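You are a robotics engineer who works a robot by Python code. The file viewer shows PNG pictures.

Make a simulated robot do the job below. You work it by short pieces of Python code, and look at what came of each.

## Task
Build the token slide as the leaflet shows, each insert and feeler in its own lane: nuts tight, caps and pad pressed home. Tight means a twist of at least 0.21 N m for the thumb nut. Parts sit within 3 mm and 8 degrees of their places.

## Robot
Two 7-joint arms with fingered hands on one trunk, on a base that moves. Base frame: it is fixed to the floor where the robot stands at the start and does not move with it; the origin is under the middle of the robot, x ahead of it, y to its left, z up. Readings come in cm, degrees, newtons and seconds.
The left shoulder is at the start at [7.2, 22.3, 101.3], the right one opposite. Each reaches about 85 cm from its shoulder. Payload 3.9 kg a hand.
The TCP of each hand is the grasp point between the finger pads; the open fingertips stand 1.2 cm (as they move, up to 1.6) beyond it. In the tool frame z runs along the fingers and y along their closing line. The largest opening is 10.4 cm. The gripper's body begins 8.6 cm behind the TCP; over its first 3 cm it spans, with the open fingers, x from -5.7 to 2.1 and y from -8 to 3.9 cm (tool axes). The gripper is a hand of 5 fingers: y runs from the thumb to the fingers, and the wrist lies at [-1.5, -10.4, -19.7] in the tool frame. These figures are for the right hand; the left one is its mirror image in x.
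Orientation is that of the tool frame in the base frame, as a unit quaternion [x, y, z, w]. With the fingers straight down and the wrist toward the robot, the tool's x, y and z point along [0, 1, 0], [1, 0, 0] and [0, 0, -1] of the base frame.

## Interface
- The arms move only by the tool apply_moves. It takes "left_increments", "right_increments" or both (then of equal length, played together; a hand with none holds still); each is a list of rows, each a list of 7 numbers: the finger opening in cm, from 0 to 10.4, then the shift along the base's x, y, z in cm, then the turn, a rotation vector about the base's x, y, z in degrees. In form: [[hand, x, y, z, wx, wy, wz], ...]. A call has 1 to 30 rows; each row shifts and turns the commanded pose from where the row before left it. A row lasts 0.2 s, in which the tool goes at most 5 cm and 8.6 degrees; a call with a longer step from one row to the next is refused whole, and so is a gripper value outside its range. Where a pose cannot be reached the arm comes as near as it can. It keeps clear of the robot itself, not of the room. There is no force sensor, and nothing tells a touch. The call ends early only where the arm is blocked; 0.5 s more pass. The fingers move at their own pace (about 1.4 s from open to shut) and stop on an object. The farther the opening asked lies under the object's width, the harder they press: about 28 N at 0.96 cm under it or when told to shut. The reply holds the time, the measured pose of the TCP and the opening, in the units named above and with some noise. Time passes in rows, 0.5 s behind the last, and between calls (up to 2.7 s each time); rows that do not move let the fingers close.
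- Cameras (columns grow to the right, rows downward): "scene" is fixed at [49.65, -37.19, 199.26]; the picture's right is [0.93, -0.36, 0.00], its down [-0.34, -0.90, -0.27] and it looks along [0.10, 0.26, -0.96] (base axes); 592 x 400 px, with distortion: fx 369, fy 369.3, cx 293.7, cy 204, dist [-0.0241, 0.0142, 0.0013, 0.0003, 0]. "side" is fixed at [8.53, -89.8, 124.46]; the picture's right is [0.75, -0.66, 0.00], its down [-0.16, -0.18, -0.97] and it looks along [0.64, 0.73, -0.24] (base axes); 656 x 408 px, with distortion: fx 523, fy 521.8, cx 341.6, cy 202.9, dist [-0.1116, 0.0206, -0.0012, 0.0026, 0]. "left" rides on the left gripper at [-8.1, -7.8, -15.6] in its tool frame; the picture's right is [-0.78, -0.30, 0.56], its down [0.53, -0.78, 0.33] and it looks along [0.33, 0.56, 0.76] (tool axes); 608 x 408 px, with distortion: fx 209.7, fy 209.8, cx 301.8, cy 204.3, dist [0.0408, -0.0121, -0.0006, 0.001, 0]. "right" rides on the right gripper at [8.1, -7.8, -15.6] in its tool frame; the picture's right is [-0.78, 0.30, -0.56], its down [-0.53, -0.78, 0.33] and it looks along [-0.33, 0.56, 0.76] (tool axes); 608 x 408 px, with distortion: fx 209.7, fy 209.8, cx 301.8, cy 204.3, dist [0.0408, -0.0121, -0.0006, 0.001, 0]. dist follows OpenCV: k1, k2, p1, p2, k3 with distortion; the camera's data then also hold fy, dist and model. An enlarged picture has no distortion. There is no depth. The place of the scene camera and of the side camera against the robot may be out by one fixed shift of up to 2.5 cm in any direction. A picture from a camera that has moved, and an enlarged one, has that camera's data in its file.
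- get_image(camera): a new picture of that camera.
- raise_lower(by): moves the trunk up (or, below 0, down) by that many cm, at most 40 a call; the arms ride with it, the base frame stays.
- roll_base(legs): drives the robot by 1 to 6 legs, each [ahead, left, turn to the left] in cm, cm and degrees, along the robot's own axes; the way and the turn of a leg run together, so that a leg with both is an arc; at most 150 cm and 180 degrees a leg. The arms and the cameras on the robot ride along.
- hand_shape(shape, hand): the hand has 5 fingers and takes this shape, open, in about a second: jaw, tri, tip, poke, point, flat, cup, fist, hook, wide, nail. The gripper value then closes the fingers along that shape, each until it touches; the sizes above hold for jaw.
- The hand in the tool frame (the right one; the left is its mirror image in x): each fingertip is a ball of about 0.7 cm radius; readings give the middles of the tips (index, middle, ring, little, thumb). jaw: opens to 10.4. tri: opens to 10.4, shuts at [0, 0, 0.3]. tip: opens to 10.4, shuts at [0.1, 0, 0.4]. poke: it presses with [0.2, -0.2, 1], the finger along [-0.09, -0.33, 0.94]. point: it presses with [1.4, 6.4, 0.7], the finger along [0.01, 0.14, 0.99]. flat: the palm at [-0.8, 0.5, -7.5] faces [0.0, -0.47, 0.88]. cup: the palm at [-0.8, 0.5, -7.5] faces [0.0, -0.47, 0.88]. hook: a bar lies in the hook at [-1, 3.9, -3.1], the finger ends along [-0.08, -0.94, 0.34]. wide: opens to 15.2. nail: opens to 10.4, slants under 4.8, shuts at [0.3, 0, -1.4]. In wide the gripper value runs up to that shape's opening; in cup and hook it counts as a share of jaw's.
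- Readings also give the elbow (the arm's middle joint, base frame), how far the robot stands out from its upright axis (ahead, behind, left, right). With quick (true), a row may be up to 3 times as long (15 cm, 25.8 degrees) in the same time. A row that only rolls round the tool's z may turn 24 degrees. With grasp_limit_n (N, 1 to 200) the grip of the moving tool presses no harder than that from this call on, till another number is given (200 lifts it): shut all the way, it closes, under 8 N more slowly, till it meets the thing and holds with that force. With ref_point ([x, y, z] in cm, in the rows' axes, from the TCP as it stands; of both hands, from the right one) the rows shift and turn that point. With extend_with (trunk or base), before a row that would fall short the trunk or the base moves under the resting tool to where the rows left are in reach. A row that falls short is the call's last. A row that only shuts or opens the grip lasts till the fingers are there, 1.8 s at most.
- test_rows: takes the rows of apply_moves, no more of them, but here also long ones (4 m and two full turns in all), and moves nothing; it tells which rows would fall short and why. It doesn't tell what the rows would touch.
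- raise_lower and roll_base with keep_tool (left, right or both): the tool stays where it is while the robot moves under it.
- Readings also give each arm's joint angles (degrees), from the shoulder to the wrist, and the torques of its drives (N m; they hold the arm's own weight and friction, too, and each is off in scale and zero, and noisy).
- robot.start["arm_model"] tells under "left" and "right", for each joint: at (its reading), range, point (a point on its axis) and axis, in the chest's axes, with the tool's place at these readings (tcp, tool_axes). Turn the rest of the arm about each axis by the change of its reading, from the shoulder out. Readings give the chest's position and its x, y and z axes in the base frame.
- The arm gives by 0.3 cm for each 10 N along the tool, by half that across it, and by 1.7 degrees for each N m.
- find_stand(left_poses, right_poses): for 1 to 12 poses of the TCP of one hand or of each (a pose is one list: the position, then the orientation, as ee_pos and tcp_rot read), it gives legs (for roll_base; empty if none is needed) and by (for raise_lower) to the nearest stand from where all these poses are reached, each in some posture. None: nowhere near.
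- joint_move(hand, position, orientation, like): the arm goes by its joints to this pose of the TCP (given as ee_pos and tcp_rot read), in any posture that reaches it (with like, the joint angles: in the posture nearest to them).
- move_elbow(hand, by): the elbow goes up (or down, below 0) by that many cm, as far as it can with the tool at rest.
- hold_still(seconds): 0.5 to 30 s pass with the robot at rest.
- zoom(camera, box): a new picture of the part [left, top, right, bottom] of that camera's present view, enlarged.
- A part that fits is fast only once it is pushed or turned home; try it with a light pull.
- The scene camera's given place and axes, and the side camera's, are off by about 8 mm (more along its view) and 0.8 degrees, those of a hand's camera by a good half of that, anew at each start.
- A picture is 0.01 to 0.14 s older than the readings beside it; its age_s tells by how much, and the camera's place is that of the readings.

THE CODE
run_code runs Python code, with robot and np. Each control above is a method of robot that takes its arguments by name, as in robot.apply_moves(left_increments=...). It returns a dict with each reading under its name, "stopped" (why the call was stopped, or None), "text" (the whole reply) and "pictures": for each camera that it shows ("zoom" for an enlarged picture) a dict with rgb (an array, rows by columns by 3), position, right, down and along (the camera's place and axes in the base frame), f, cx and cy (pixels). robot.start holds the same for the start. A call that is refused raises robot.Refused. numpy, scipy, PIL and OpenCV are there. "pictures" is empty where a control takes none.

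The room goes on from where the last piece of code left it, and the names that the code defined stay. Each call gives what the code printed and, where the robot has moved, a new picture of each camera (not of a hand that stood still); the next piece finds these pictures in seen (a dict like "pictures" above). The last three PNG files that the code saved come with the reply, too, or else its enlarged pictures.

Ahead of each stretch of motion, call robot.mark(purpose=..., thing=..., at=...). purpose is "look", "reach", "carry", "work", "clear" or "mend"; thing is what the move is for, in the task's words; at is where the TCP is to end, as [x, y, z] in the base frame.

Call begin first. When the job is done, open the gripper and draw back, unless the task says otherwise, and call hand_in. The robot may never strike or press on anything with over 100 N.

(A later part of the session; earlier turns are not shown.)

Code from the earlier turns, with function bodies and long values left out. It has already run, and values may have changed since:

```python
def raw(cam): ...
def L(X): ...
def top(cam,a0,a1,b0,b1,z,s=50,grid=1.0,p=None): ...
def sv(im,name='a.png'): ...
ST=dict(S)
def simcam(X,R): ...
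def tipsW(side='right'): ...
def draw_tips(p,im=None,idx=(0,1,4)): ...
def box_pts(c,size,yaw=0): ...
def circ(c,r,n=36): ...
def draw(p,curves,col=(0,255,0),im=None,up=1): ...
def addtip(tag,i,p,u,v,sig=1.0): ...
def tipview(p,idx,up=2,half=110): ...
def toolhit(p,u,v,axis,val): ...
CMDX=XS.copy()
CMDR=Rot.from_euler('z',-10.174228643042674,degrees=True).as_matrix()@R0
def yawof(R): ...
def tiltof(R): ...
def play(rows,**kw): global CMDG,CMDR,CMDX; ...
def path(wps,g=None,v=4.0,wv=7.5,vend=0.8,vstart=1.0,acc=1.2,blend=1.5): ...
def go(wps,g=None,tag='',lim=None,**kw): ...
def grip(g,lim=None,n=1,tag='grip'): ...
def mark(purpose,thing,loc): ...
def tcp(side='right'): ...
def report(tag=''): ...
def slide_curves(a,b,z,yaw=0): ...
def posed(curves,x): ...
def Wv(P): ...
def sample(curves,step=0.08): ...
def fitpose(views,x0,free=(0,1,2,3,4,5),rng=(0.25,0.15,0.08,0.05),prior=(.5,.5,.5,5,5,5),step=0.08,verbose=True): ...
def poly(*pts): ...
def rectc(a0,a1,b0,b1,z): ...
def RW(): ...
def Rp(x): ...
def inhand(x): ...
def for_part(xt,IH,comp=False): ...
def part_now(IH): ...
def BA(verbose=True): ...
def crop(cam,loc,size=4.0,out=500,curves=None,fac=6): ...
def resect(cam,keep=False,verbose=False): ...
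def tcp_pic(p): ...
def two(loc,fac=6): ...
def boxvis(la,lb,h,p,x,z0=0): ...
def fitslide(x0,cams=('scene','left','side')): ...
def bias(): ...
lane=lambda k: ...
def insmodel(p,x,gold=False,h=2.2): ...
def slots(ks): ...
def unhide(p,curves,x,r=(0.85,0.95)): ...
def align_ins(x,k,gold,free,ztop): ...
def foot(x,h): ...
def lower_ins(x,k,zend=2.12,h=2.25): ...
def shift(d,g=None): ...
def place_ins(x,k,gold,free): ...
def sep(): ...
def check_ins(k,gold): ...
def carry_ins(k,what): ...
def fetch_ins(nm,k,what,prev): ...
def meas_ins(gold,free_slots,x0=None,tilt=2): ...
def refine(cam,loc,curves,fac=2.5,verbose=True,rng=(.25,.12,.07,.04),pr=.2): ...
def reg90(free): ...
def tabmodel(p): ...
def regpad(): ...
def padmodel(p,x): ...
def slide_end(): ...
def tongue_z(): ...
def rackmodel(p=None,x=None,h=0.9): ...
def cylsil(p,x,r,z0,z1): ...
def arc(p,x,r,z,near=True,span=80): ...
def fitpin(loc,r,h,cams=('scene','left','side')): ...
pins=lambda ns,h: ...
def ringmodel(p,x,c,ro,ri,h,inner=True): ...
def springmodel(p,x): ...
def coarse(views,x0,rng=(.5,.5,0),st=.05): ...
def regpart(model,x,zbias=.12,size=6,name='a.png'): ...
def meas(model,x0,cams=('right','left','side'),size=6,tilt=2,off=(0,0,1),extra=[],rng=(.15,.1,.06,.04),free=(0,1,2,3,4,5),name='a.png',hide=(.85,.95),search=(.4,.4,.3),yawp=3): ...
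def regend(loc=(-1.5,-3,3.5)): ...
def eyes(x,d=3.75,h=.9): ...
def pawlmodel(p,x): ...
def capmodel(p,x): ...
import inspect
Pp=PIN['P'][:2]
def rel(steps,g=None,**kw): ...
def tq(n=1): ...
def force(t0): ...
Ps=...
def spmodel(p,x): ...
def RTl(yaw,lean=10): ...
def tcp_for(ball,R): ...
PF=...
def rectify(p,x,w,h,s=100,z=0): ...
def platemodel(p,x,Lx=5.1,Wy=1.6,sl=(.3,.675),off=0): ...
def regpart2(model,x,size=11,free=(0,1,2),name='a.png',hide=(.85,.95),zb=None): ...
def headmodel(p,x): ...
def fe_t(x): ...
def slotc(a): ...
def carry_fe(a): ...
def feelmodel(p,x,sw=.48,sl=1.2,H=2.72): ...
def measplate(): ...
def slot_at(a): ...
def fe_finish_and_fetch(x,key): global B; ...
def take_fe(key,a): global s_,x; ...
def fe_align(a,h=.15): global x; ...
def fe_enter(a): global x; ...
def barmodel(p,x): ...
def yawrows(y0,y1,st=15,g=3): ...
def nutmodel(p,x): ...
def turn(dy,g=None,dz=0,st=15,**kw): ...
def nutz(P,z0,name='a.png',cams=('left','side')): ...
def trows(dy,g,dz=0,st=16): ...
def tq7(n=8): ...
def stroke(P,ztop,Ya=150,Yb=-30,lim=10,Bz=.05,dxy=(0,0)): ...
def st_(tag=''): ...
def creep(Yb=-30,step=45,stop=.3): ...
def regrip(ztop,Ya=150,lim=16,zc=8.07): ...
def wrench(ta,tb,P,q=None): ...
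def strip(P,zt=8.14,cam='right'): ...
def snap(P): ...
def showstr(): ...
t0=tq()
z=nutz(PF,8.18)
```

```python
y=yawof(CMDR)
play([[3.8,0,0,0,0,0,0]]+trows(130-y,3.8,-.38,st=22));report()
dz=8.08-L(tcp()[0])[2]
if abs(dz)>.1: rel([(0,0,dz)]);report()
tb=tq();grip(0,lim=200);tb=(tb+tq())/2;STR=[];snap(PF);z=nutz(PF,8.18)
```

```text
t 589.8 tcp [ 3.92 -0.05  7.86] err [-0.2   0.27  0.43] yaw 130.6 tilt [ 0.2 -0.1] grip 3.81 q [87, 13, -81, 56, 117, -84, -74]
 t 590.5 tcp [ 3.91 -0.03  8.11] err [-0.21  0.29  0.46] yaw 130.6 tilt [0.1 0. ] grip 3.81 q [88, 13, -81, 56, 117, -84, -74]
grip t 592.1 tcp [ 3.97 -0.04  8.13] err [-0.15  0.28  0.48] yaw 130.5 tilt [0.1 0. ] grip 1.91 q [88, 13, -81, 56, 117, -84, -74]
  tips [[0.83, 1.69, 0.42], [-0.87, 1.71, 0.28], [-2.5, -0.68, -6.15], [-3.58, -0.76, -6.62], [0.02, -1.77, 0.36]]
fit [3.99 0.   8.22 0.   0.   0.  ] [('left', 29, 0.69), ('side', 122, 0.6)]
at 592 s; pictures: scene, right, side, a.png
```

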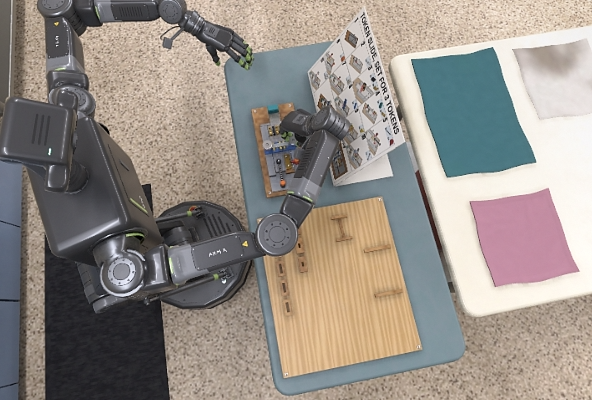

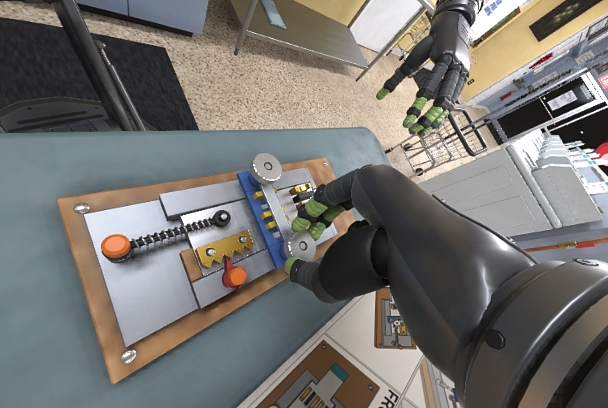

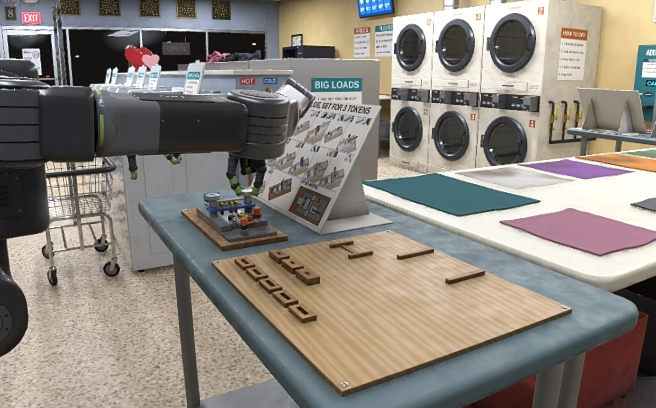

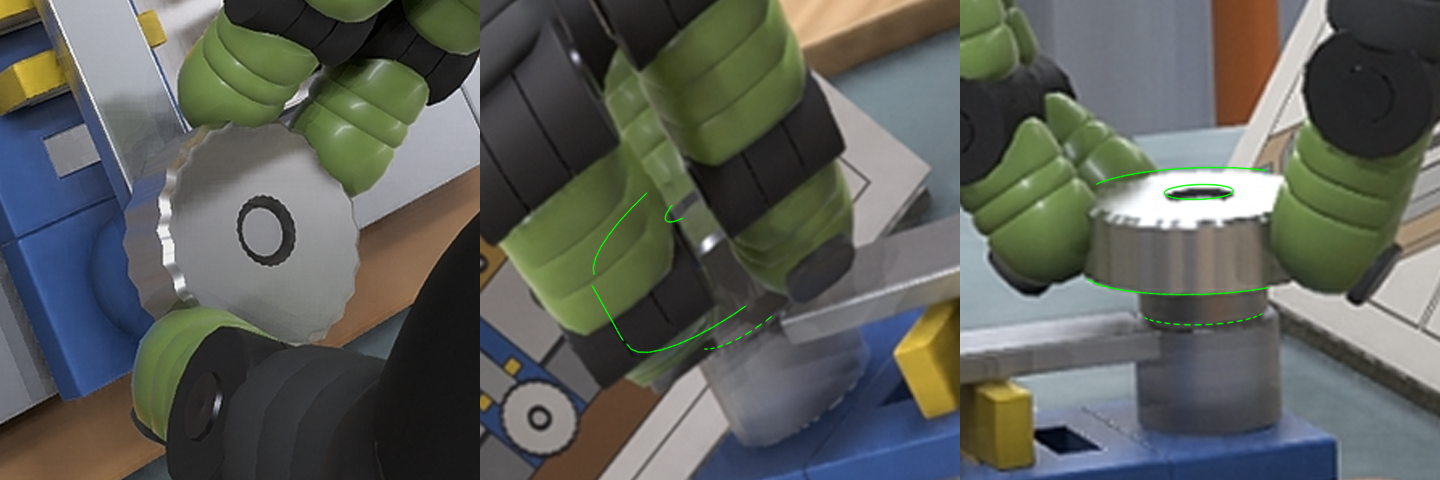

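```python
def tstep(d):
    play([[0,0,0,-.06*d/180/2,0,0,-d/2.]]*2 if d>10 else [[0,0,0,0,0,0,-float(d)]]);snap(PF)
    ft=ST['right_fingertips'];lag=yawof(tcp()[1])-yawof(CMDR)
    print('yaw %.0f lag %.1f'%(yawof(CMDR),lag),tq(),[ft[i] for i in(0,1,4)])
    return ft[4][0],lag
while yawof(CMDR)>-15:
    tx,lag=tstep(20)
    if tx<-.25 or lag>1.15: break
showstr();z=nutz(PF,8.16)
```

```text
yaw 110 lag 0.6 [19.43  0.21  8.21  0.78  0.71  1.13  0.14] [[0.83, 1.69, 0.42], [-1.01, 1.64, 0.23], [-0.12, -1.79, 0.35]]
yaw 90 lag 0.8 [17.98 -0.9   8.3   0.22  0.15  1.66  0.14] [[0.82, 1.59, 0.42], [-1.01, 1.64, 0.23], [-0.08, -1.92, 0.34]]
yaw 70 lag 0.7 [17.41  0.4   8.59 -0.37 -0.34  1.35  0.2 ] [[0.82, 1.59, 0.42], [-1.01, 1.64, 0.23], [-0.07, -1.82, 0.31]]
yaw 50 lag 1.4 [17.97  0.42  8.44 -1.17 -0.87  0.69  0.24] [[0.82, 1.59, 0.42], [-1.01, 1.64, 0.23], [-0.07, -1.82, 0.31]]
fit [3.99 0.   8.2  0.   0.   0.  ] [('left', 62, 0.74), ('side', 82, 0.77)]
at 596 s; pictures: scene, right, side, b.png, a.png
```

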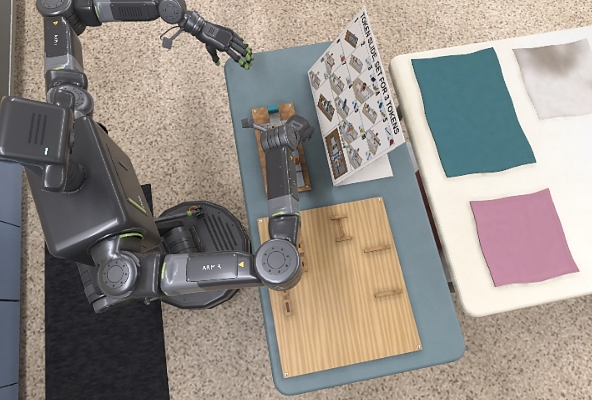

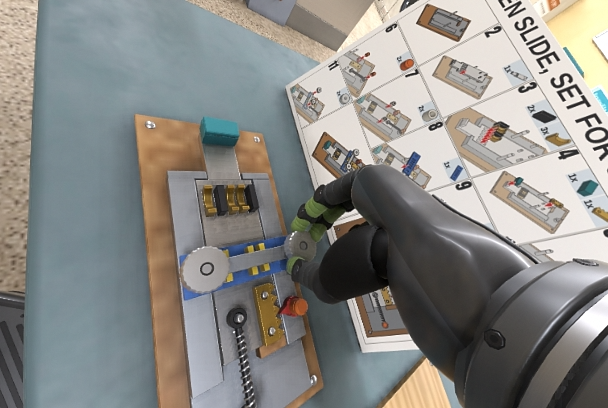

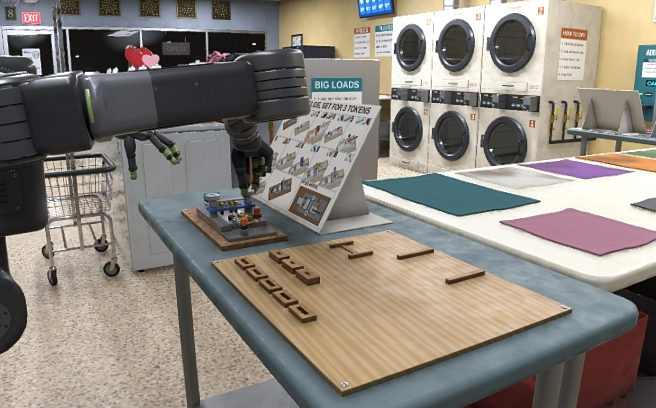

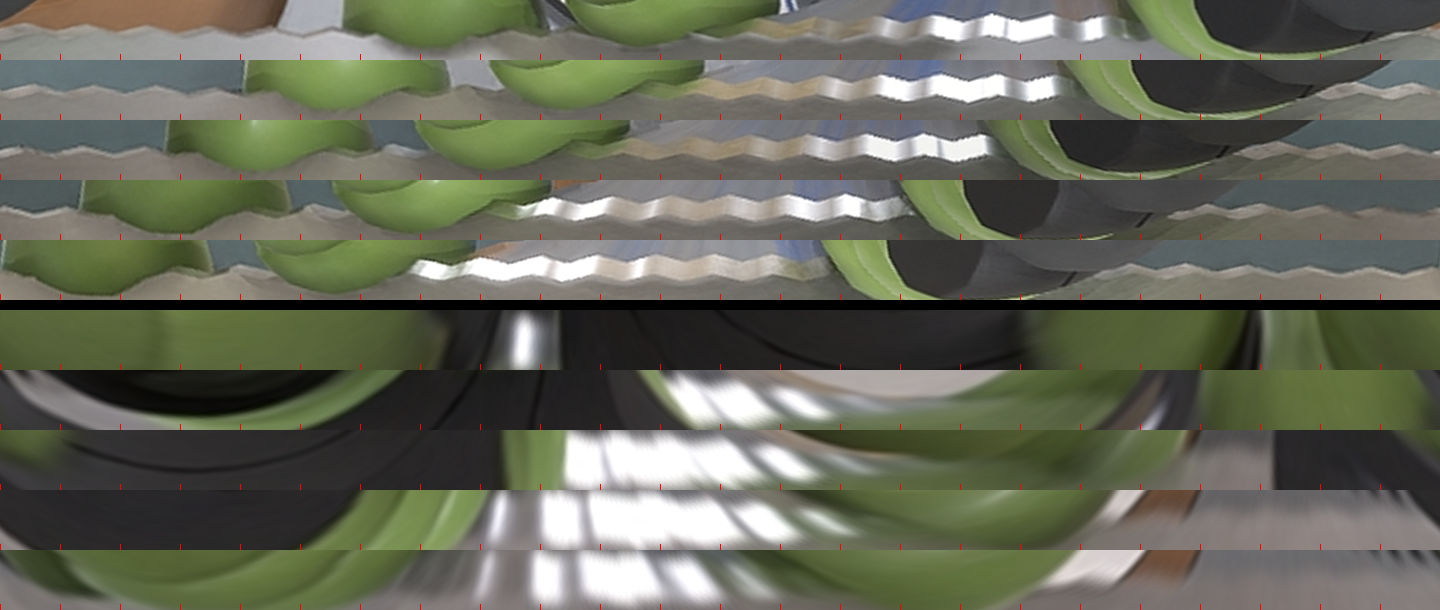

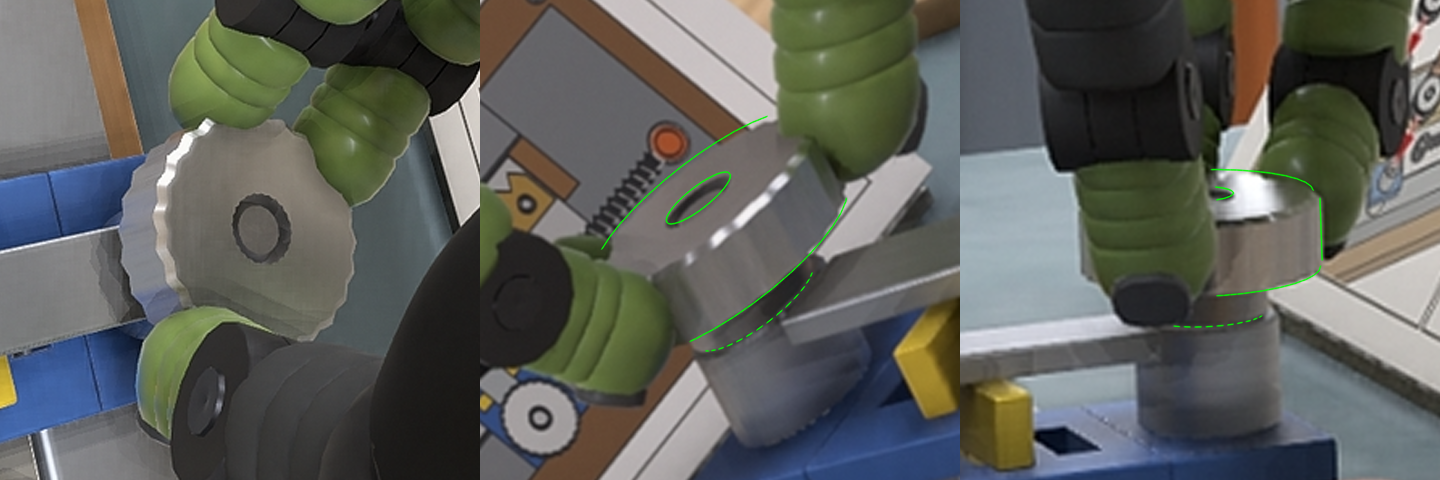

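```python
STR=STR[-1:]
while yawof(CMDR)>-25:
    tx,lag=tstep(20)
    if tx<-.25: break
showstr();z=nutz(PF,8.16);report()
```

```text
yaw 30 lag 0.9 [18.03  2.16  7.9  -1.95 -1.5  -0.26  0.18] [[0.82, 1.59, 0.42], [-1.01, 1.64, 0.23], [-0.19, -1.73, 0.3]]
yaw 10 lag 0.8 [18.09  3.19  6.87 -1.9  -1.1  -1.18  0.13] [[0.82, 1.59, 0.42], [-0.92, 1.8, 0.31], [-0.11, -1.86, 0.27]]
yaw -10 lag 1.0 [18.14  4.12  6.77 -1.91 -1.33 -1.49  0.27] [[0.82, 1.59, 0.42], [-0.92, 1.8, 0.31], [-0.22, -1.86, 0.32]]
yaw -30 lag 1.3 [17.38  4.01  5.84 -1.65 -0.88 -1.66  0.33] [[0.82, 1.59, 0.42], [-0.92, 1.8, 0.31], [-0.33, -1.89, 0.35]]
fit [3.99 0.   8.19 0.   0.   0.  ] [('left', 36, 0.69), ('side', 158, 0.54)]
 t 599.8 tcp [4.04 0.16 8.21] err [-0.08  0.48  0.61] yaw -28.7 tilt [-0.3 -0.1] grip 1.75 q [99, 4, -100, 82, 66, -100, 120]
at 600 s; pictures: scene, right, side, b.png, a.png
```

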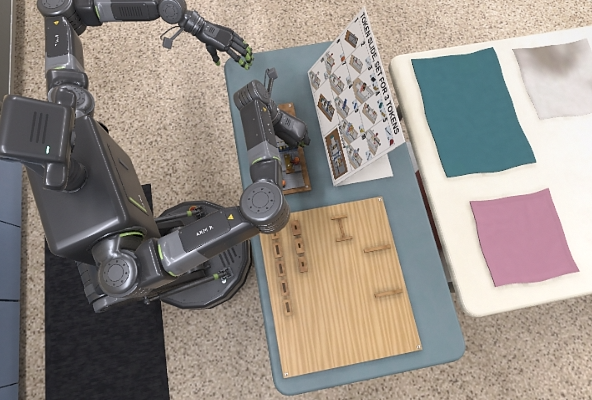

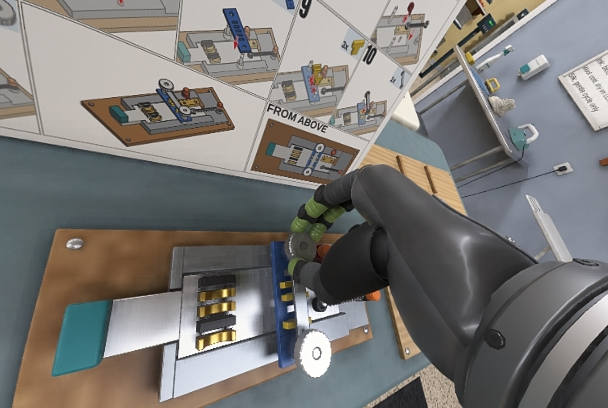

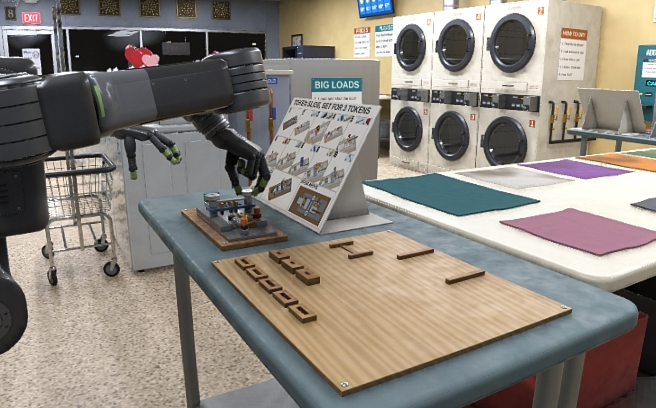

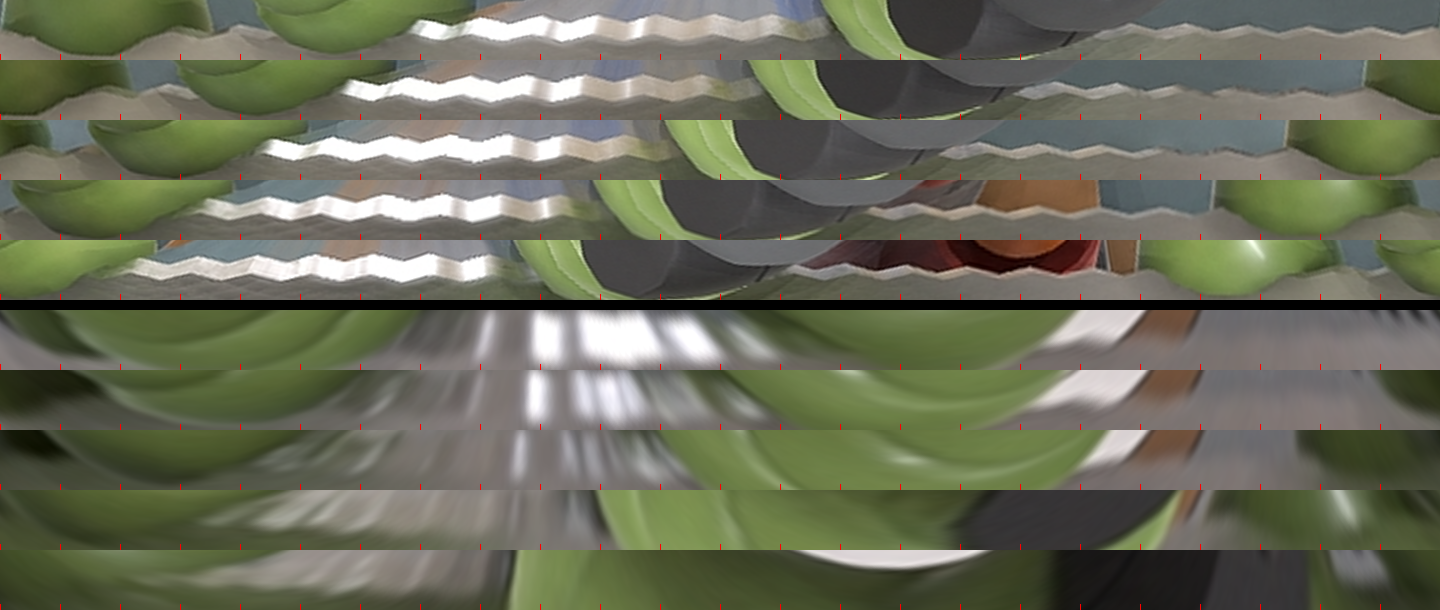

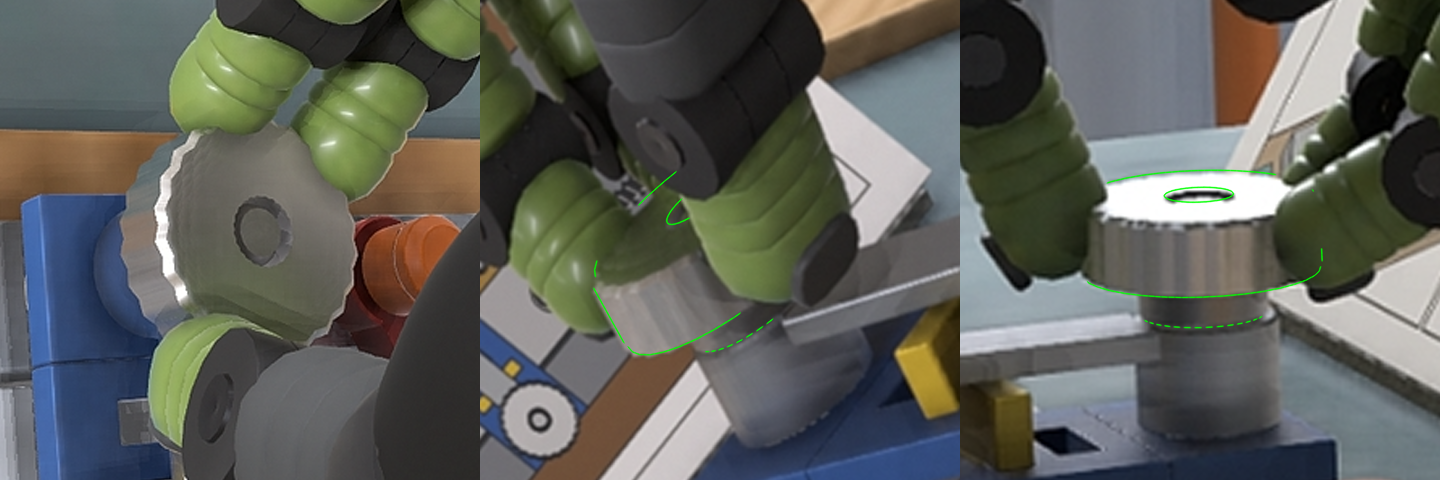

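```python
STR=STR[-1:]
print(robot.test_rows(right_increments=[[0,0,0,0,0,0,-8]]*2)['text'][:40])
tstep(16);ta=tq();ya=yawof(tcp()[1])
mark('clear','thumb nut',np.r_[PF,11])
play([[3.9,0,0,0,0,0,0]]*2);snap(PF);report();print('yaw spring-back %.2f'%(ya-yawof(tcp()[1])),tq(),wrench(ta,tq(),np.r_[PF,7.8]))
showstr();z=nutz(PF,8.16)
```

```text
every row is in reach
right fingertips a
yaw -46 lag 1.3 [17.93  3.    5.26 -1.74 -0.68 -1.76  0.4 ] [[0.82, 1.59, 0.42], [-0.92, 1.8, 0.31], [-0.22, -1.82, 0.36]]
 t 602.5 tcp [ 3.99 -0.08  8.3 ] err [-0.13  0.24  0.7 ] yaw -45.3 tilt [-0.1  0.1] grip 4.09 q [100, -1, -102, 72, 73, -106, 130]
yaw spring-back 0.58 [17.22  1.11  5.96 -1.04 -0.59 -0.43  0.08] (array([-0.5, -4. ,  2.2]), array([-0.01, -0.05, -0.42]), 0.11)
fit [3.99 0.   8.14 0.   0.   0.  ] [('left', 75, 0.79), ('side', 229, 0.69)]
at 603 s; pictures: scene, right, side, b.png, a.png
```

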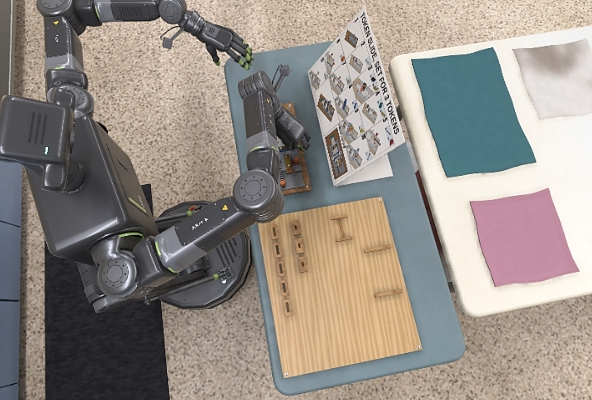

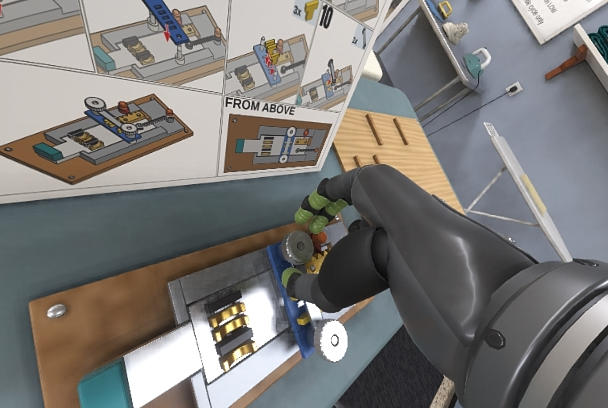

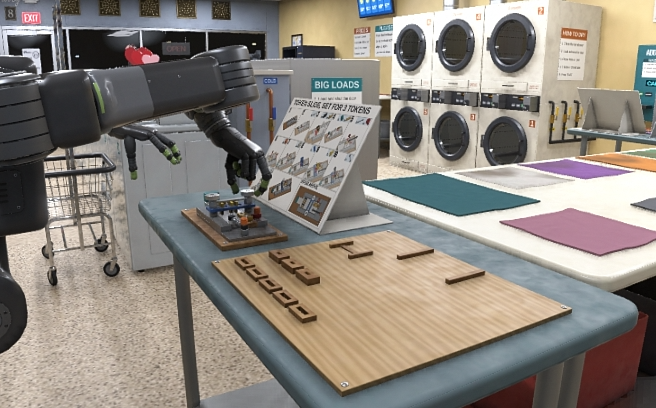

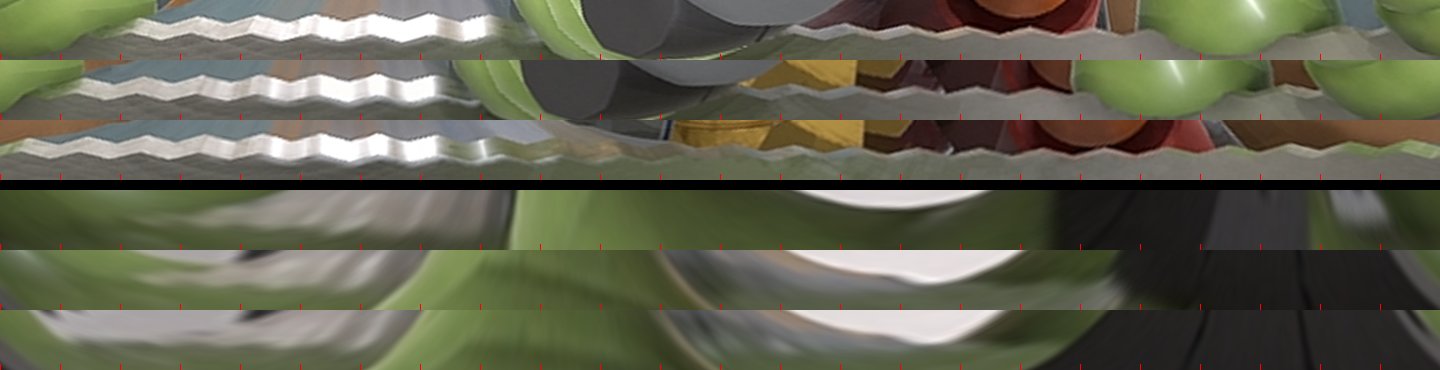

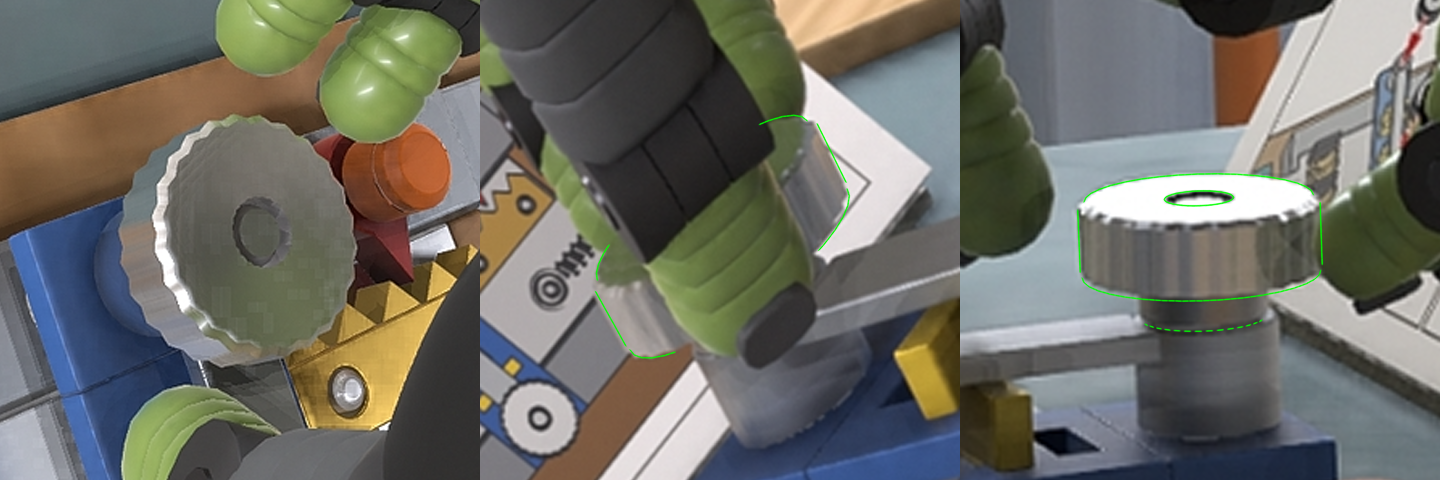

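```python
c=L(CMDX);mark('clear','token slide',(1,-5,15))
go([(c+[0,0,3],CMDR,4.5),((1,-5,14.5),35,7.0)],v=3,vstart=.7,vend=.8,blend=1.5,wv=8)
regend();raw('scene')
im1=crop('right',(0,2,4),26,700,fac=1.6);im2=crop('left',(0,2,4),22,700,fac=3)
sv(np.hstack([im1,im2]),'c.png')
for nm,P in(('P',Pp),('S',Ps)):
    x=meas(capmodel,np.r_[P,4.22,0,0,0],size=4,off=(0,0,0.3),free=(0,1,2),name='a.png' if nm=='P' else 'b.png',search=(.1,.1,.1))
```

```text
t 605.8 tcp [ 1.07 -4.72 15.12] err [0.07 0.28 0.62] yaw 35.5 tilt [-0.2 -0.1] grip 6.8 q [109, 32, -98, 110, 71, -68, 64]
resect right 10 ['S1', 'S2', 'S4', 'L1', 'L2', 'L4', 'L6', 'L7', 'L9', 'L10'] pn [-0.14  0.07  0.08] [-0.2   0.07 -0.12] rms 0.32
fit [ 4.03 -5.2   4.26  0.    0.    0.  ] [('right', 58, 1.0), ('left', 53, 0.85), ('side', 78, 0.92)]
tcp [ 0.92 -4.67 15.2 ] bias [-0.08  0.33  0.7 ]
fit [ -1.39 -11.72   4.25   0.     0.     0.  ] [('right', 69, 0.96), ('left', 58, 0.88), ('side', 85, 0.8)]
tcp [ 0.92 -4.67 15.2 ] bias [-0.08  0.33  0.7 ]
at 606 s; pictures: scene, right, side, c.png, a.png, b.png
```

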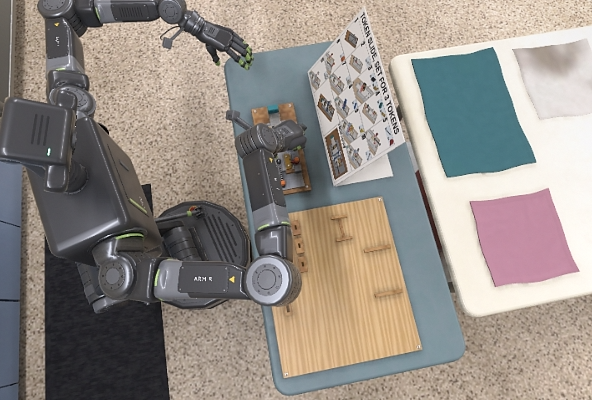

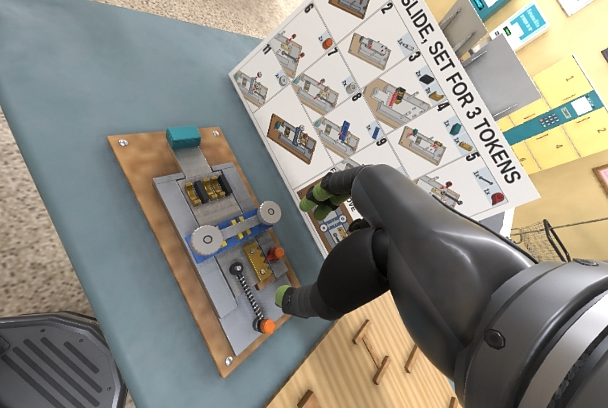

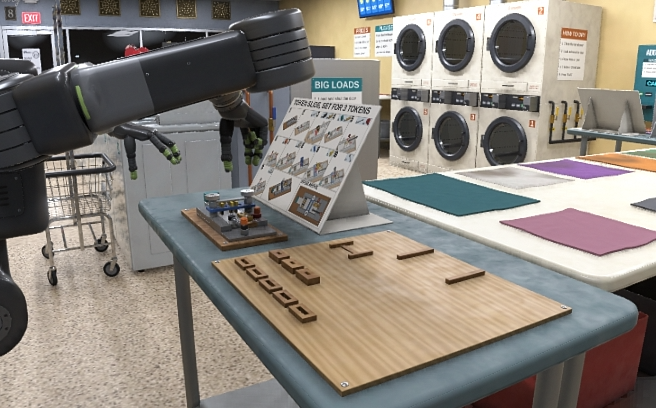

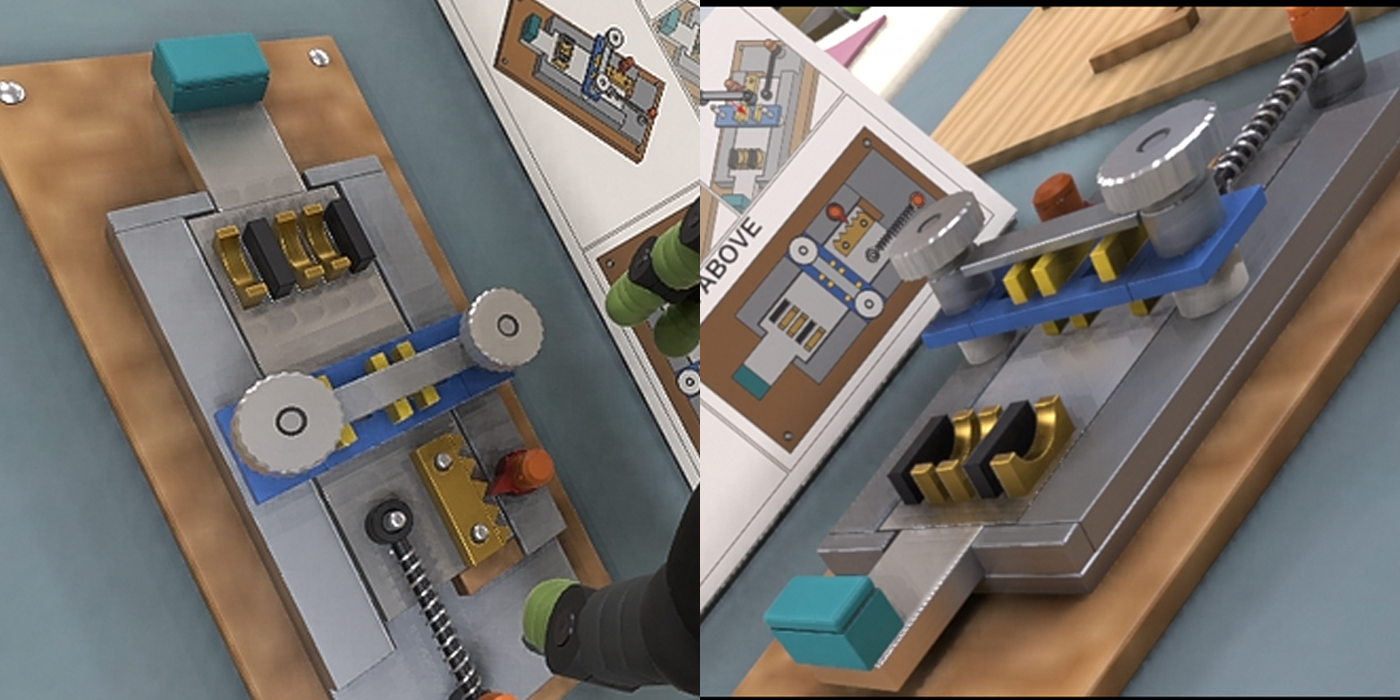

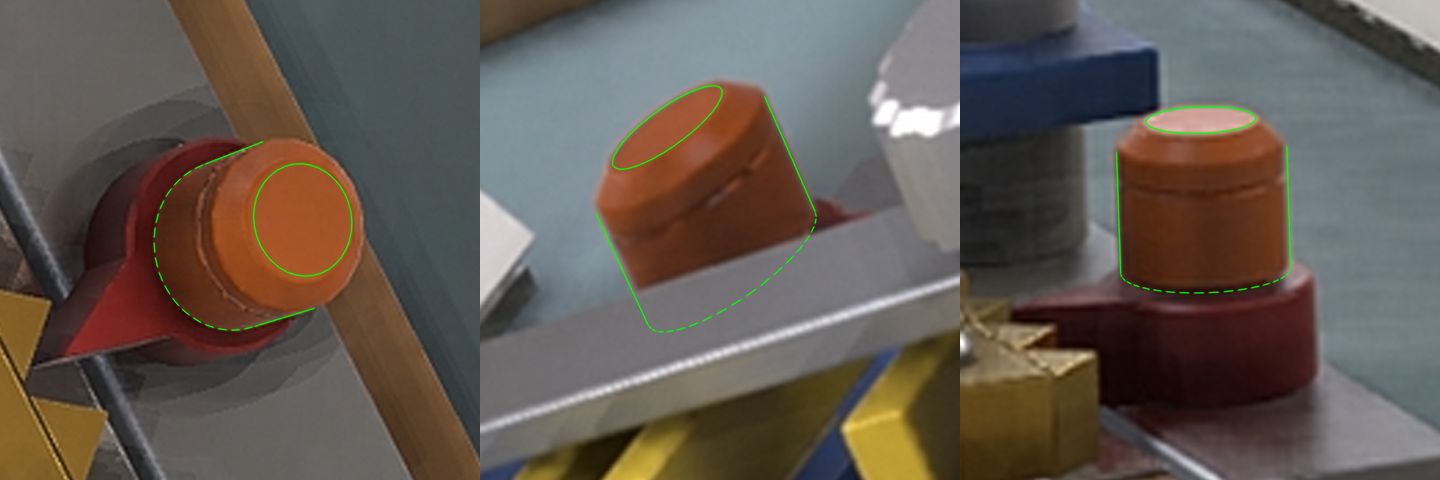

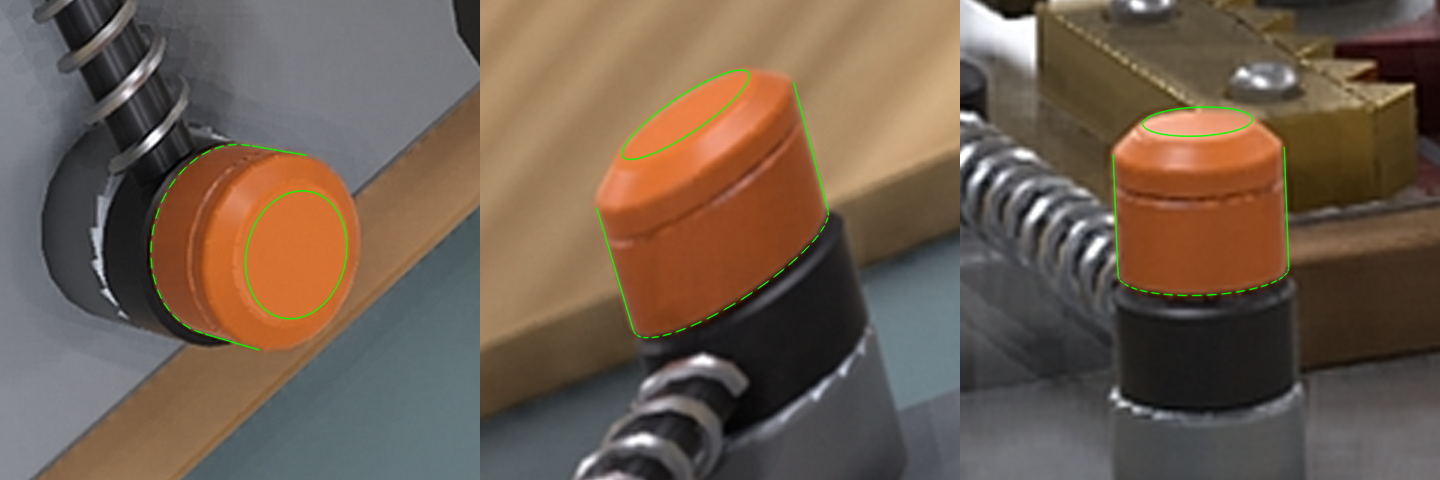

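```python
xp=meas(pawlmodel,np.r_[Pp,4.15,0,0,92],size=5,off=(0,0,0),free=(0,1,2,5),name='b.png',yawp=6,cams=('right','side'),search=None)
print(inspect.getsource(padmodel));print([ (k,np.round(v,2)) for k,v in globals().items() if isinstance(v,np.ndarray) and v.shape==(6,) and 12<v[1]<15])
sv(np.hstack([crop('right',(0,13.6,4),8,480,fac=5),crop('left',(0,13.6,4),7,480,fac=4),crop('side',(0,13.6,4),8,480)]),'a.png')
sv(np.hstack([crop('side',(0,0,5.5),12,720),crop('left',(0,0,5.5),12,720,fac=5)]),'c.png')
```

```text
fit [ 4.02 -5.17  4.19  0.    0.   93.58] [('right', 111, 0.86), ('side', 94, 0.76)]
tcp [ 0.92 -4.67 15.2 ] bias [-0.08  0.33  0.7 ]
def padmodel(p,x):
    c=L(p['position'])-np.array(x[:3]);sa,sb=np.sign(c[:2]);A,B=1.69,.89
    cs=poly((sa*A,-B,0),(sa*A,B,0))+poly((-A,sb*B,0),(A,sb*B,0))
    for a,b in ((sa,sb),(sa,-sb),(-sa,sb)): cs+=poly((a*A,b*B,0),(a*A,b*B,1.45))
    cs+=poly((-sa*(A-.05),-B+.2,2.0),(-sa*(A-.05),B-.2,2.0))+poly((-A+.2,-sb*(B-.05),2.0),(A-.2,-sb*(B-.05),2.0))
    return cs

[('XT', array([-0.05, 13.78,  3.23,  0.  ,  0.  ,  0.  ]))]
at 606 s; pictures: b.png, a.png, c.png
```

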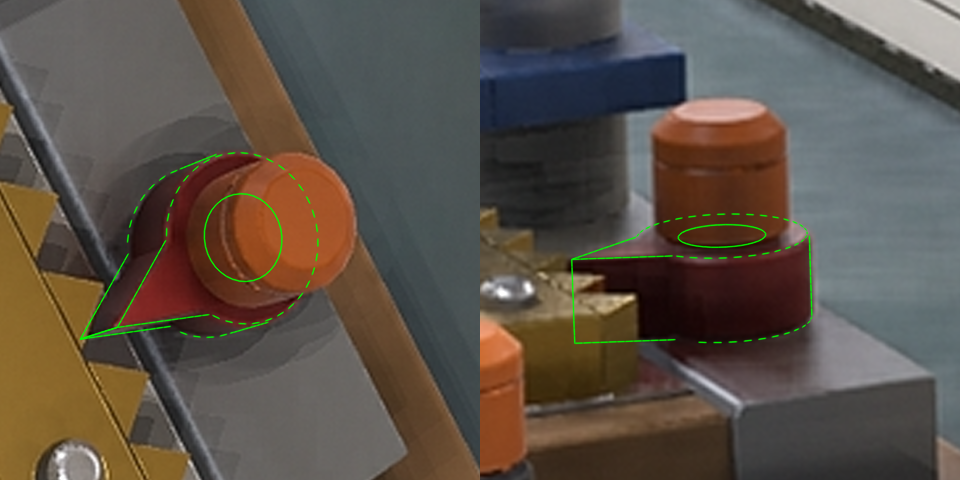

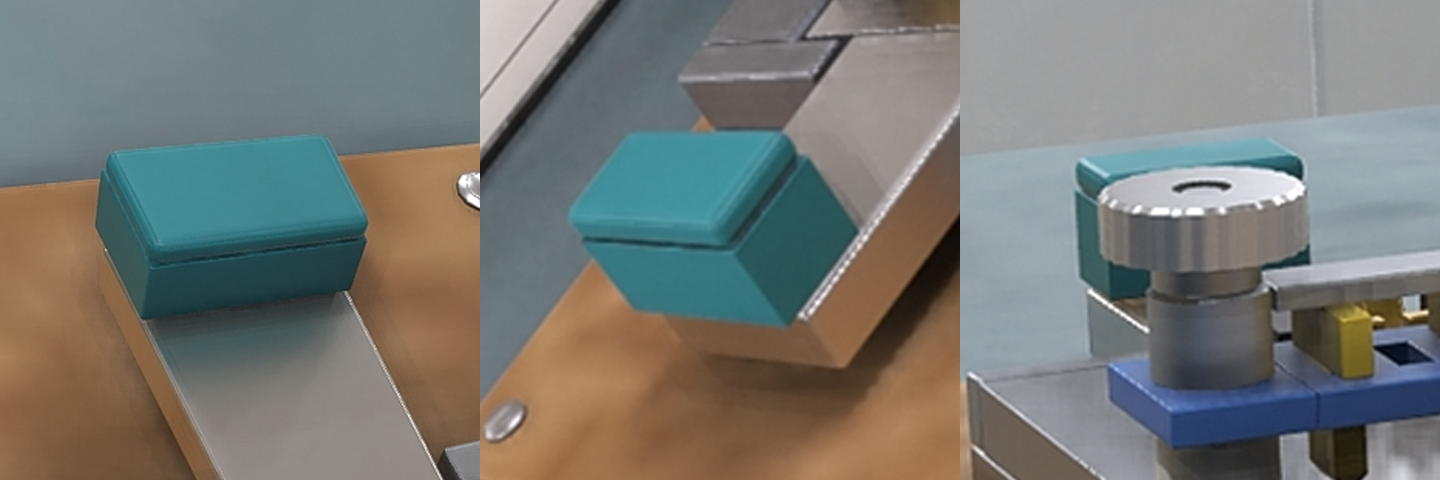

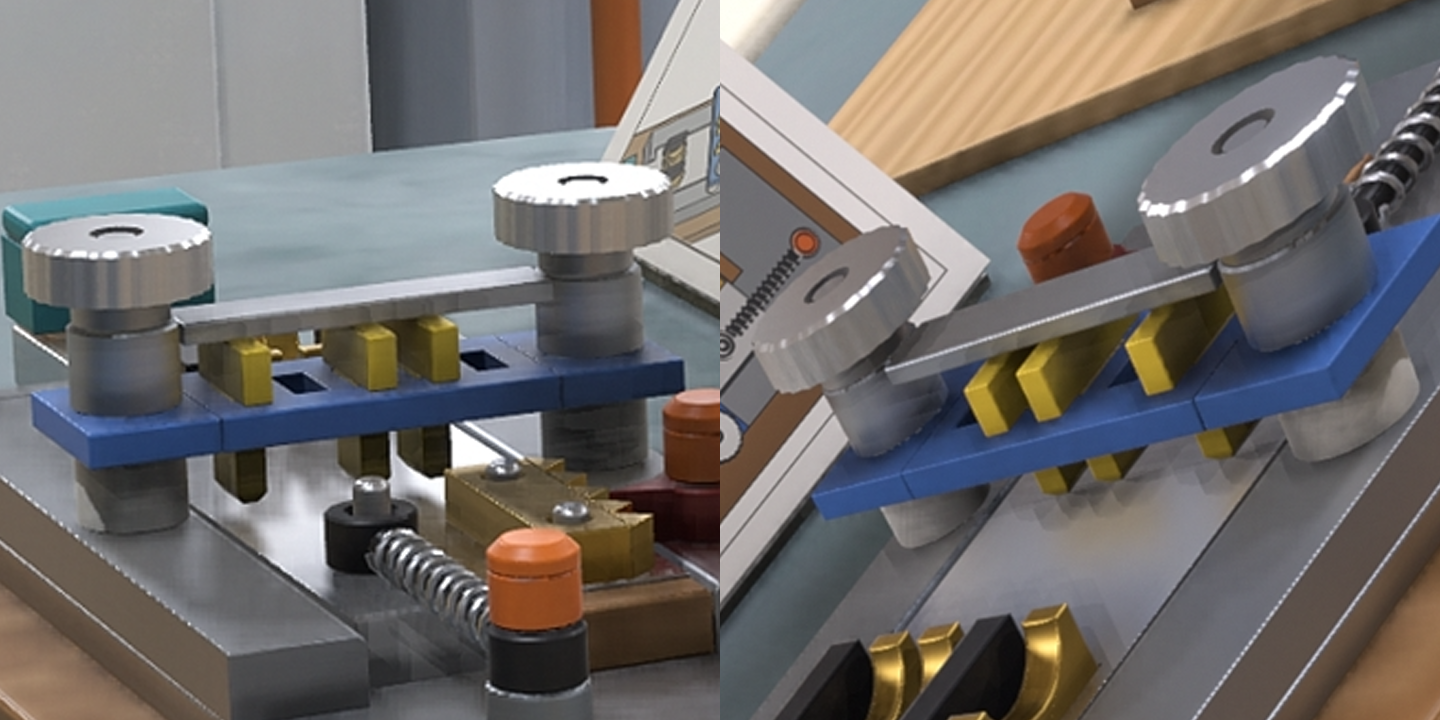

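```python
tg=(-4,-28,20);mark('clear','token slide',tg)
rows=path([((0,-10,17.5),35,10.4),(tg,35,10.4)],v=4,vstart=1,vend=1,blend=3)
t=robot.test_rows(right_increments=rows)['text'];print(t[:40])
if 'every row' in t: play(rows);report()
raw('scene');sv(top('scene',-9,9,-17,17,4,30) if False else crop('scene',(0,1,4),36,900,fac=2.5),'a.png')
```

```text
every row is in reach
right fingertips a
 t 608.6 tcp [ -4.15 -27.57  20.73] err [-0.15  0.43  0.73] yaw 35.4 tilt [-0.2 -0.2] grip 10.3 q [119, 76, -91, 132, 89, -74, 39]
at 609 s; pictures: scene, right, side, a.png
```

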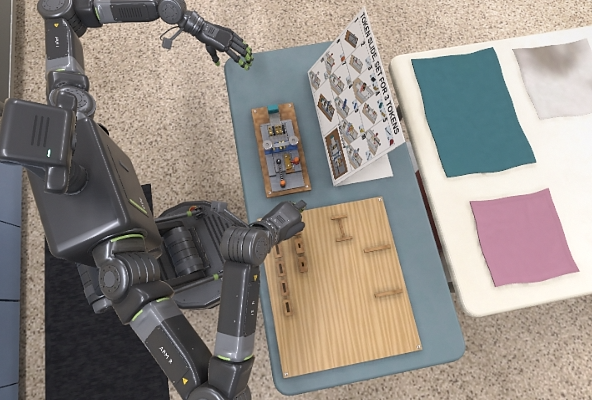

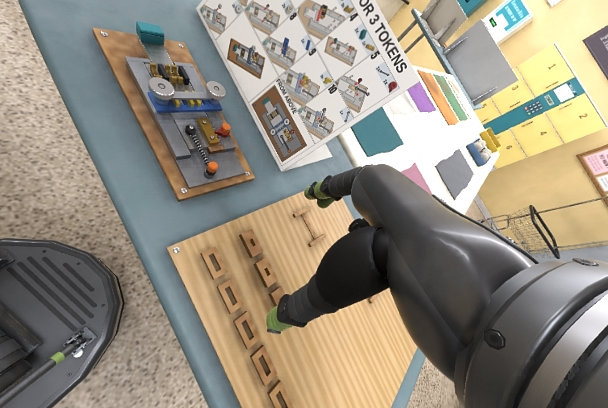

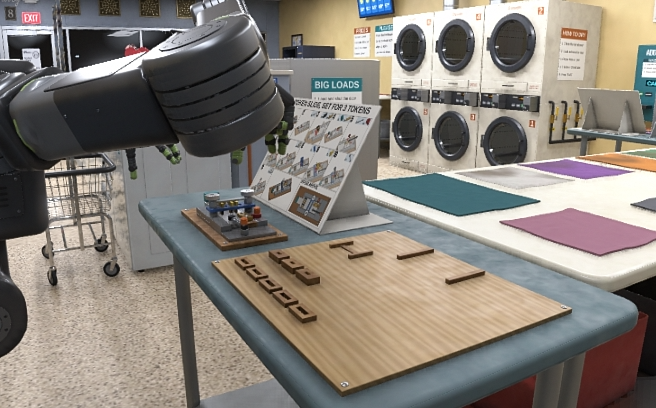

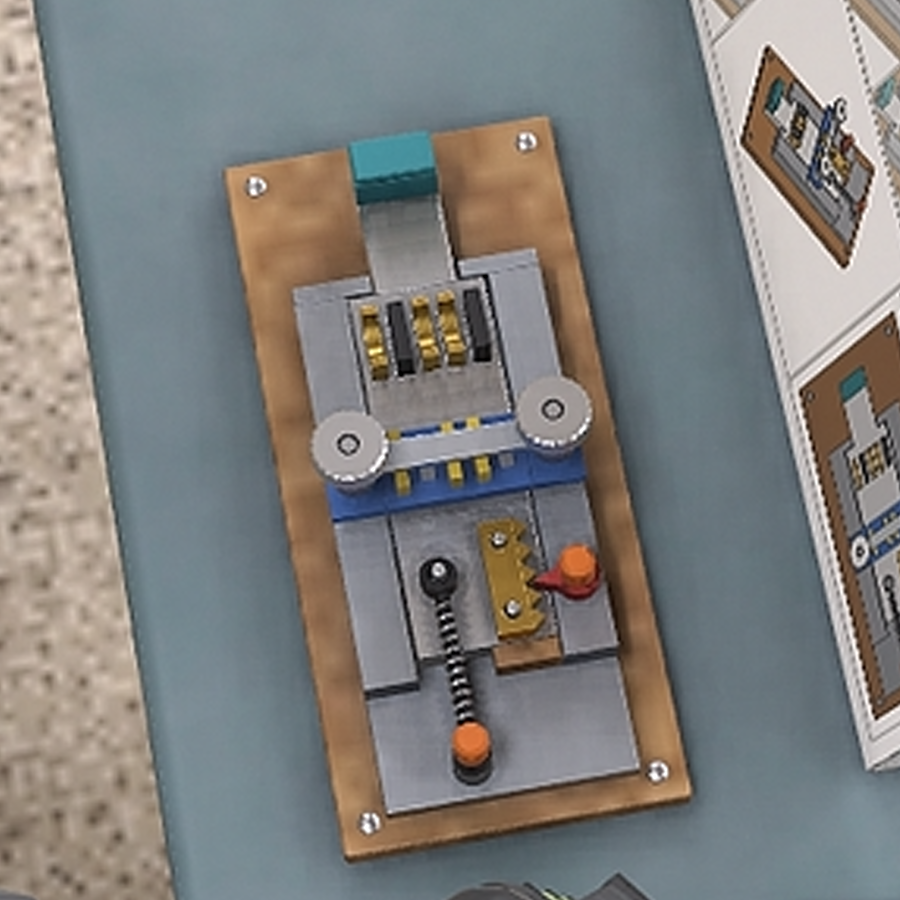

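Request:
hand_in()

```text
Handed in.
```

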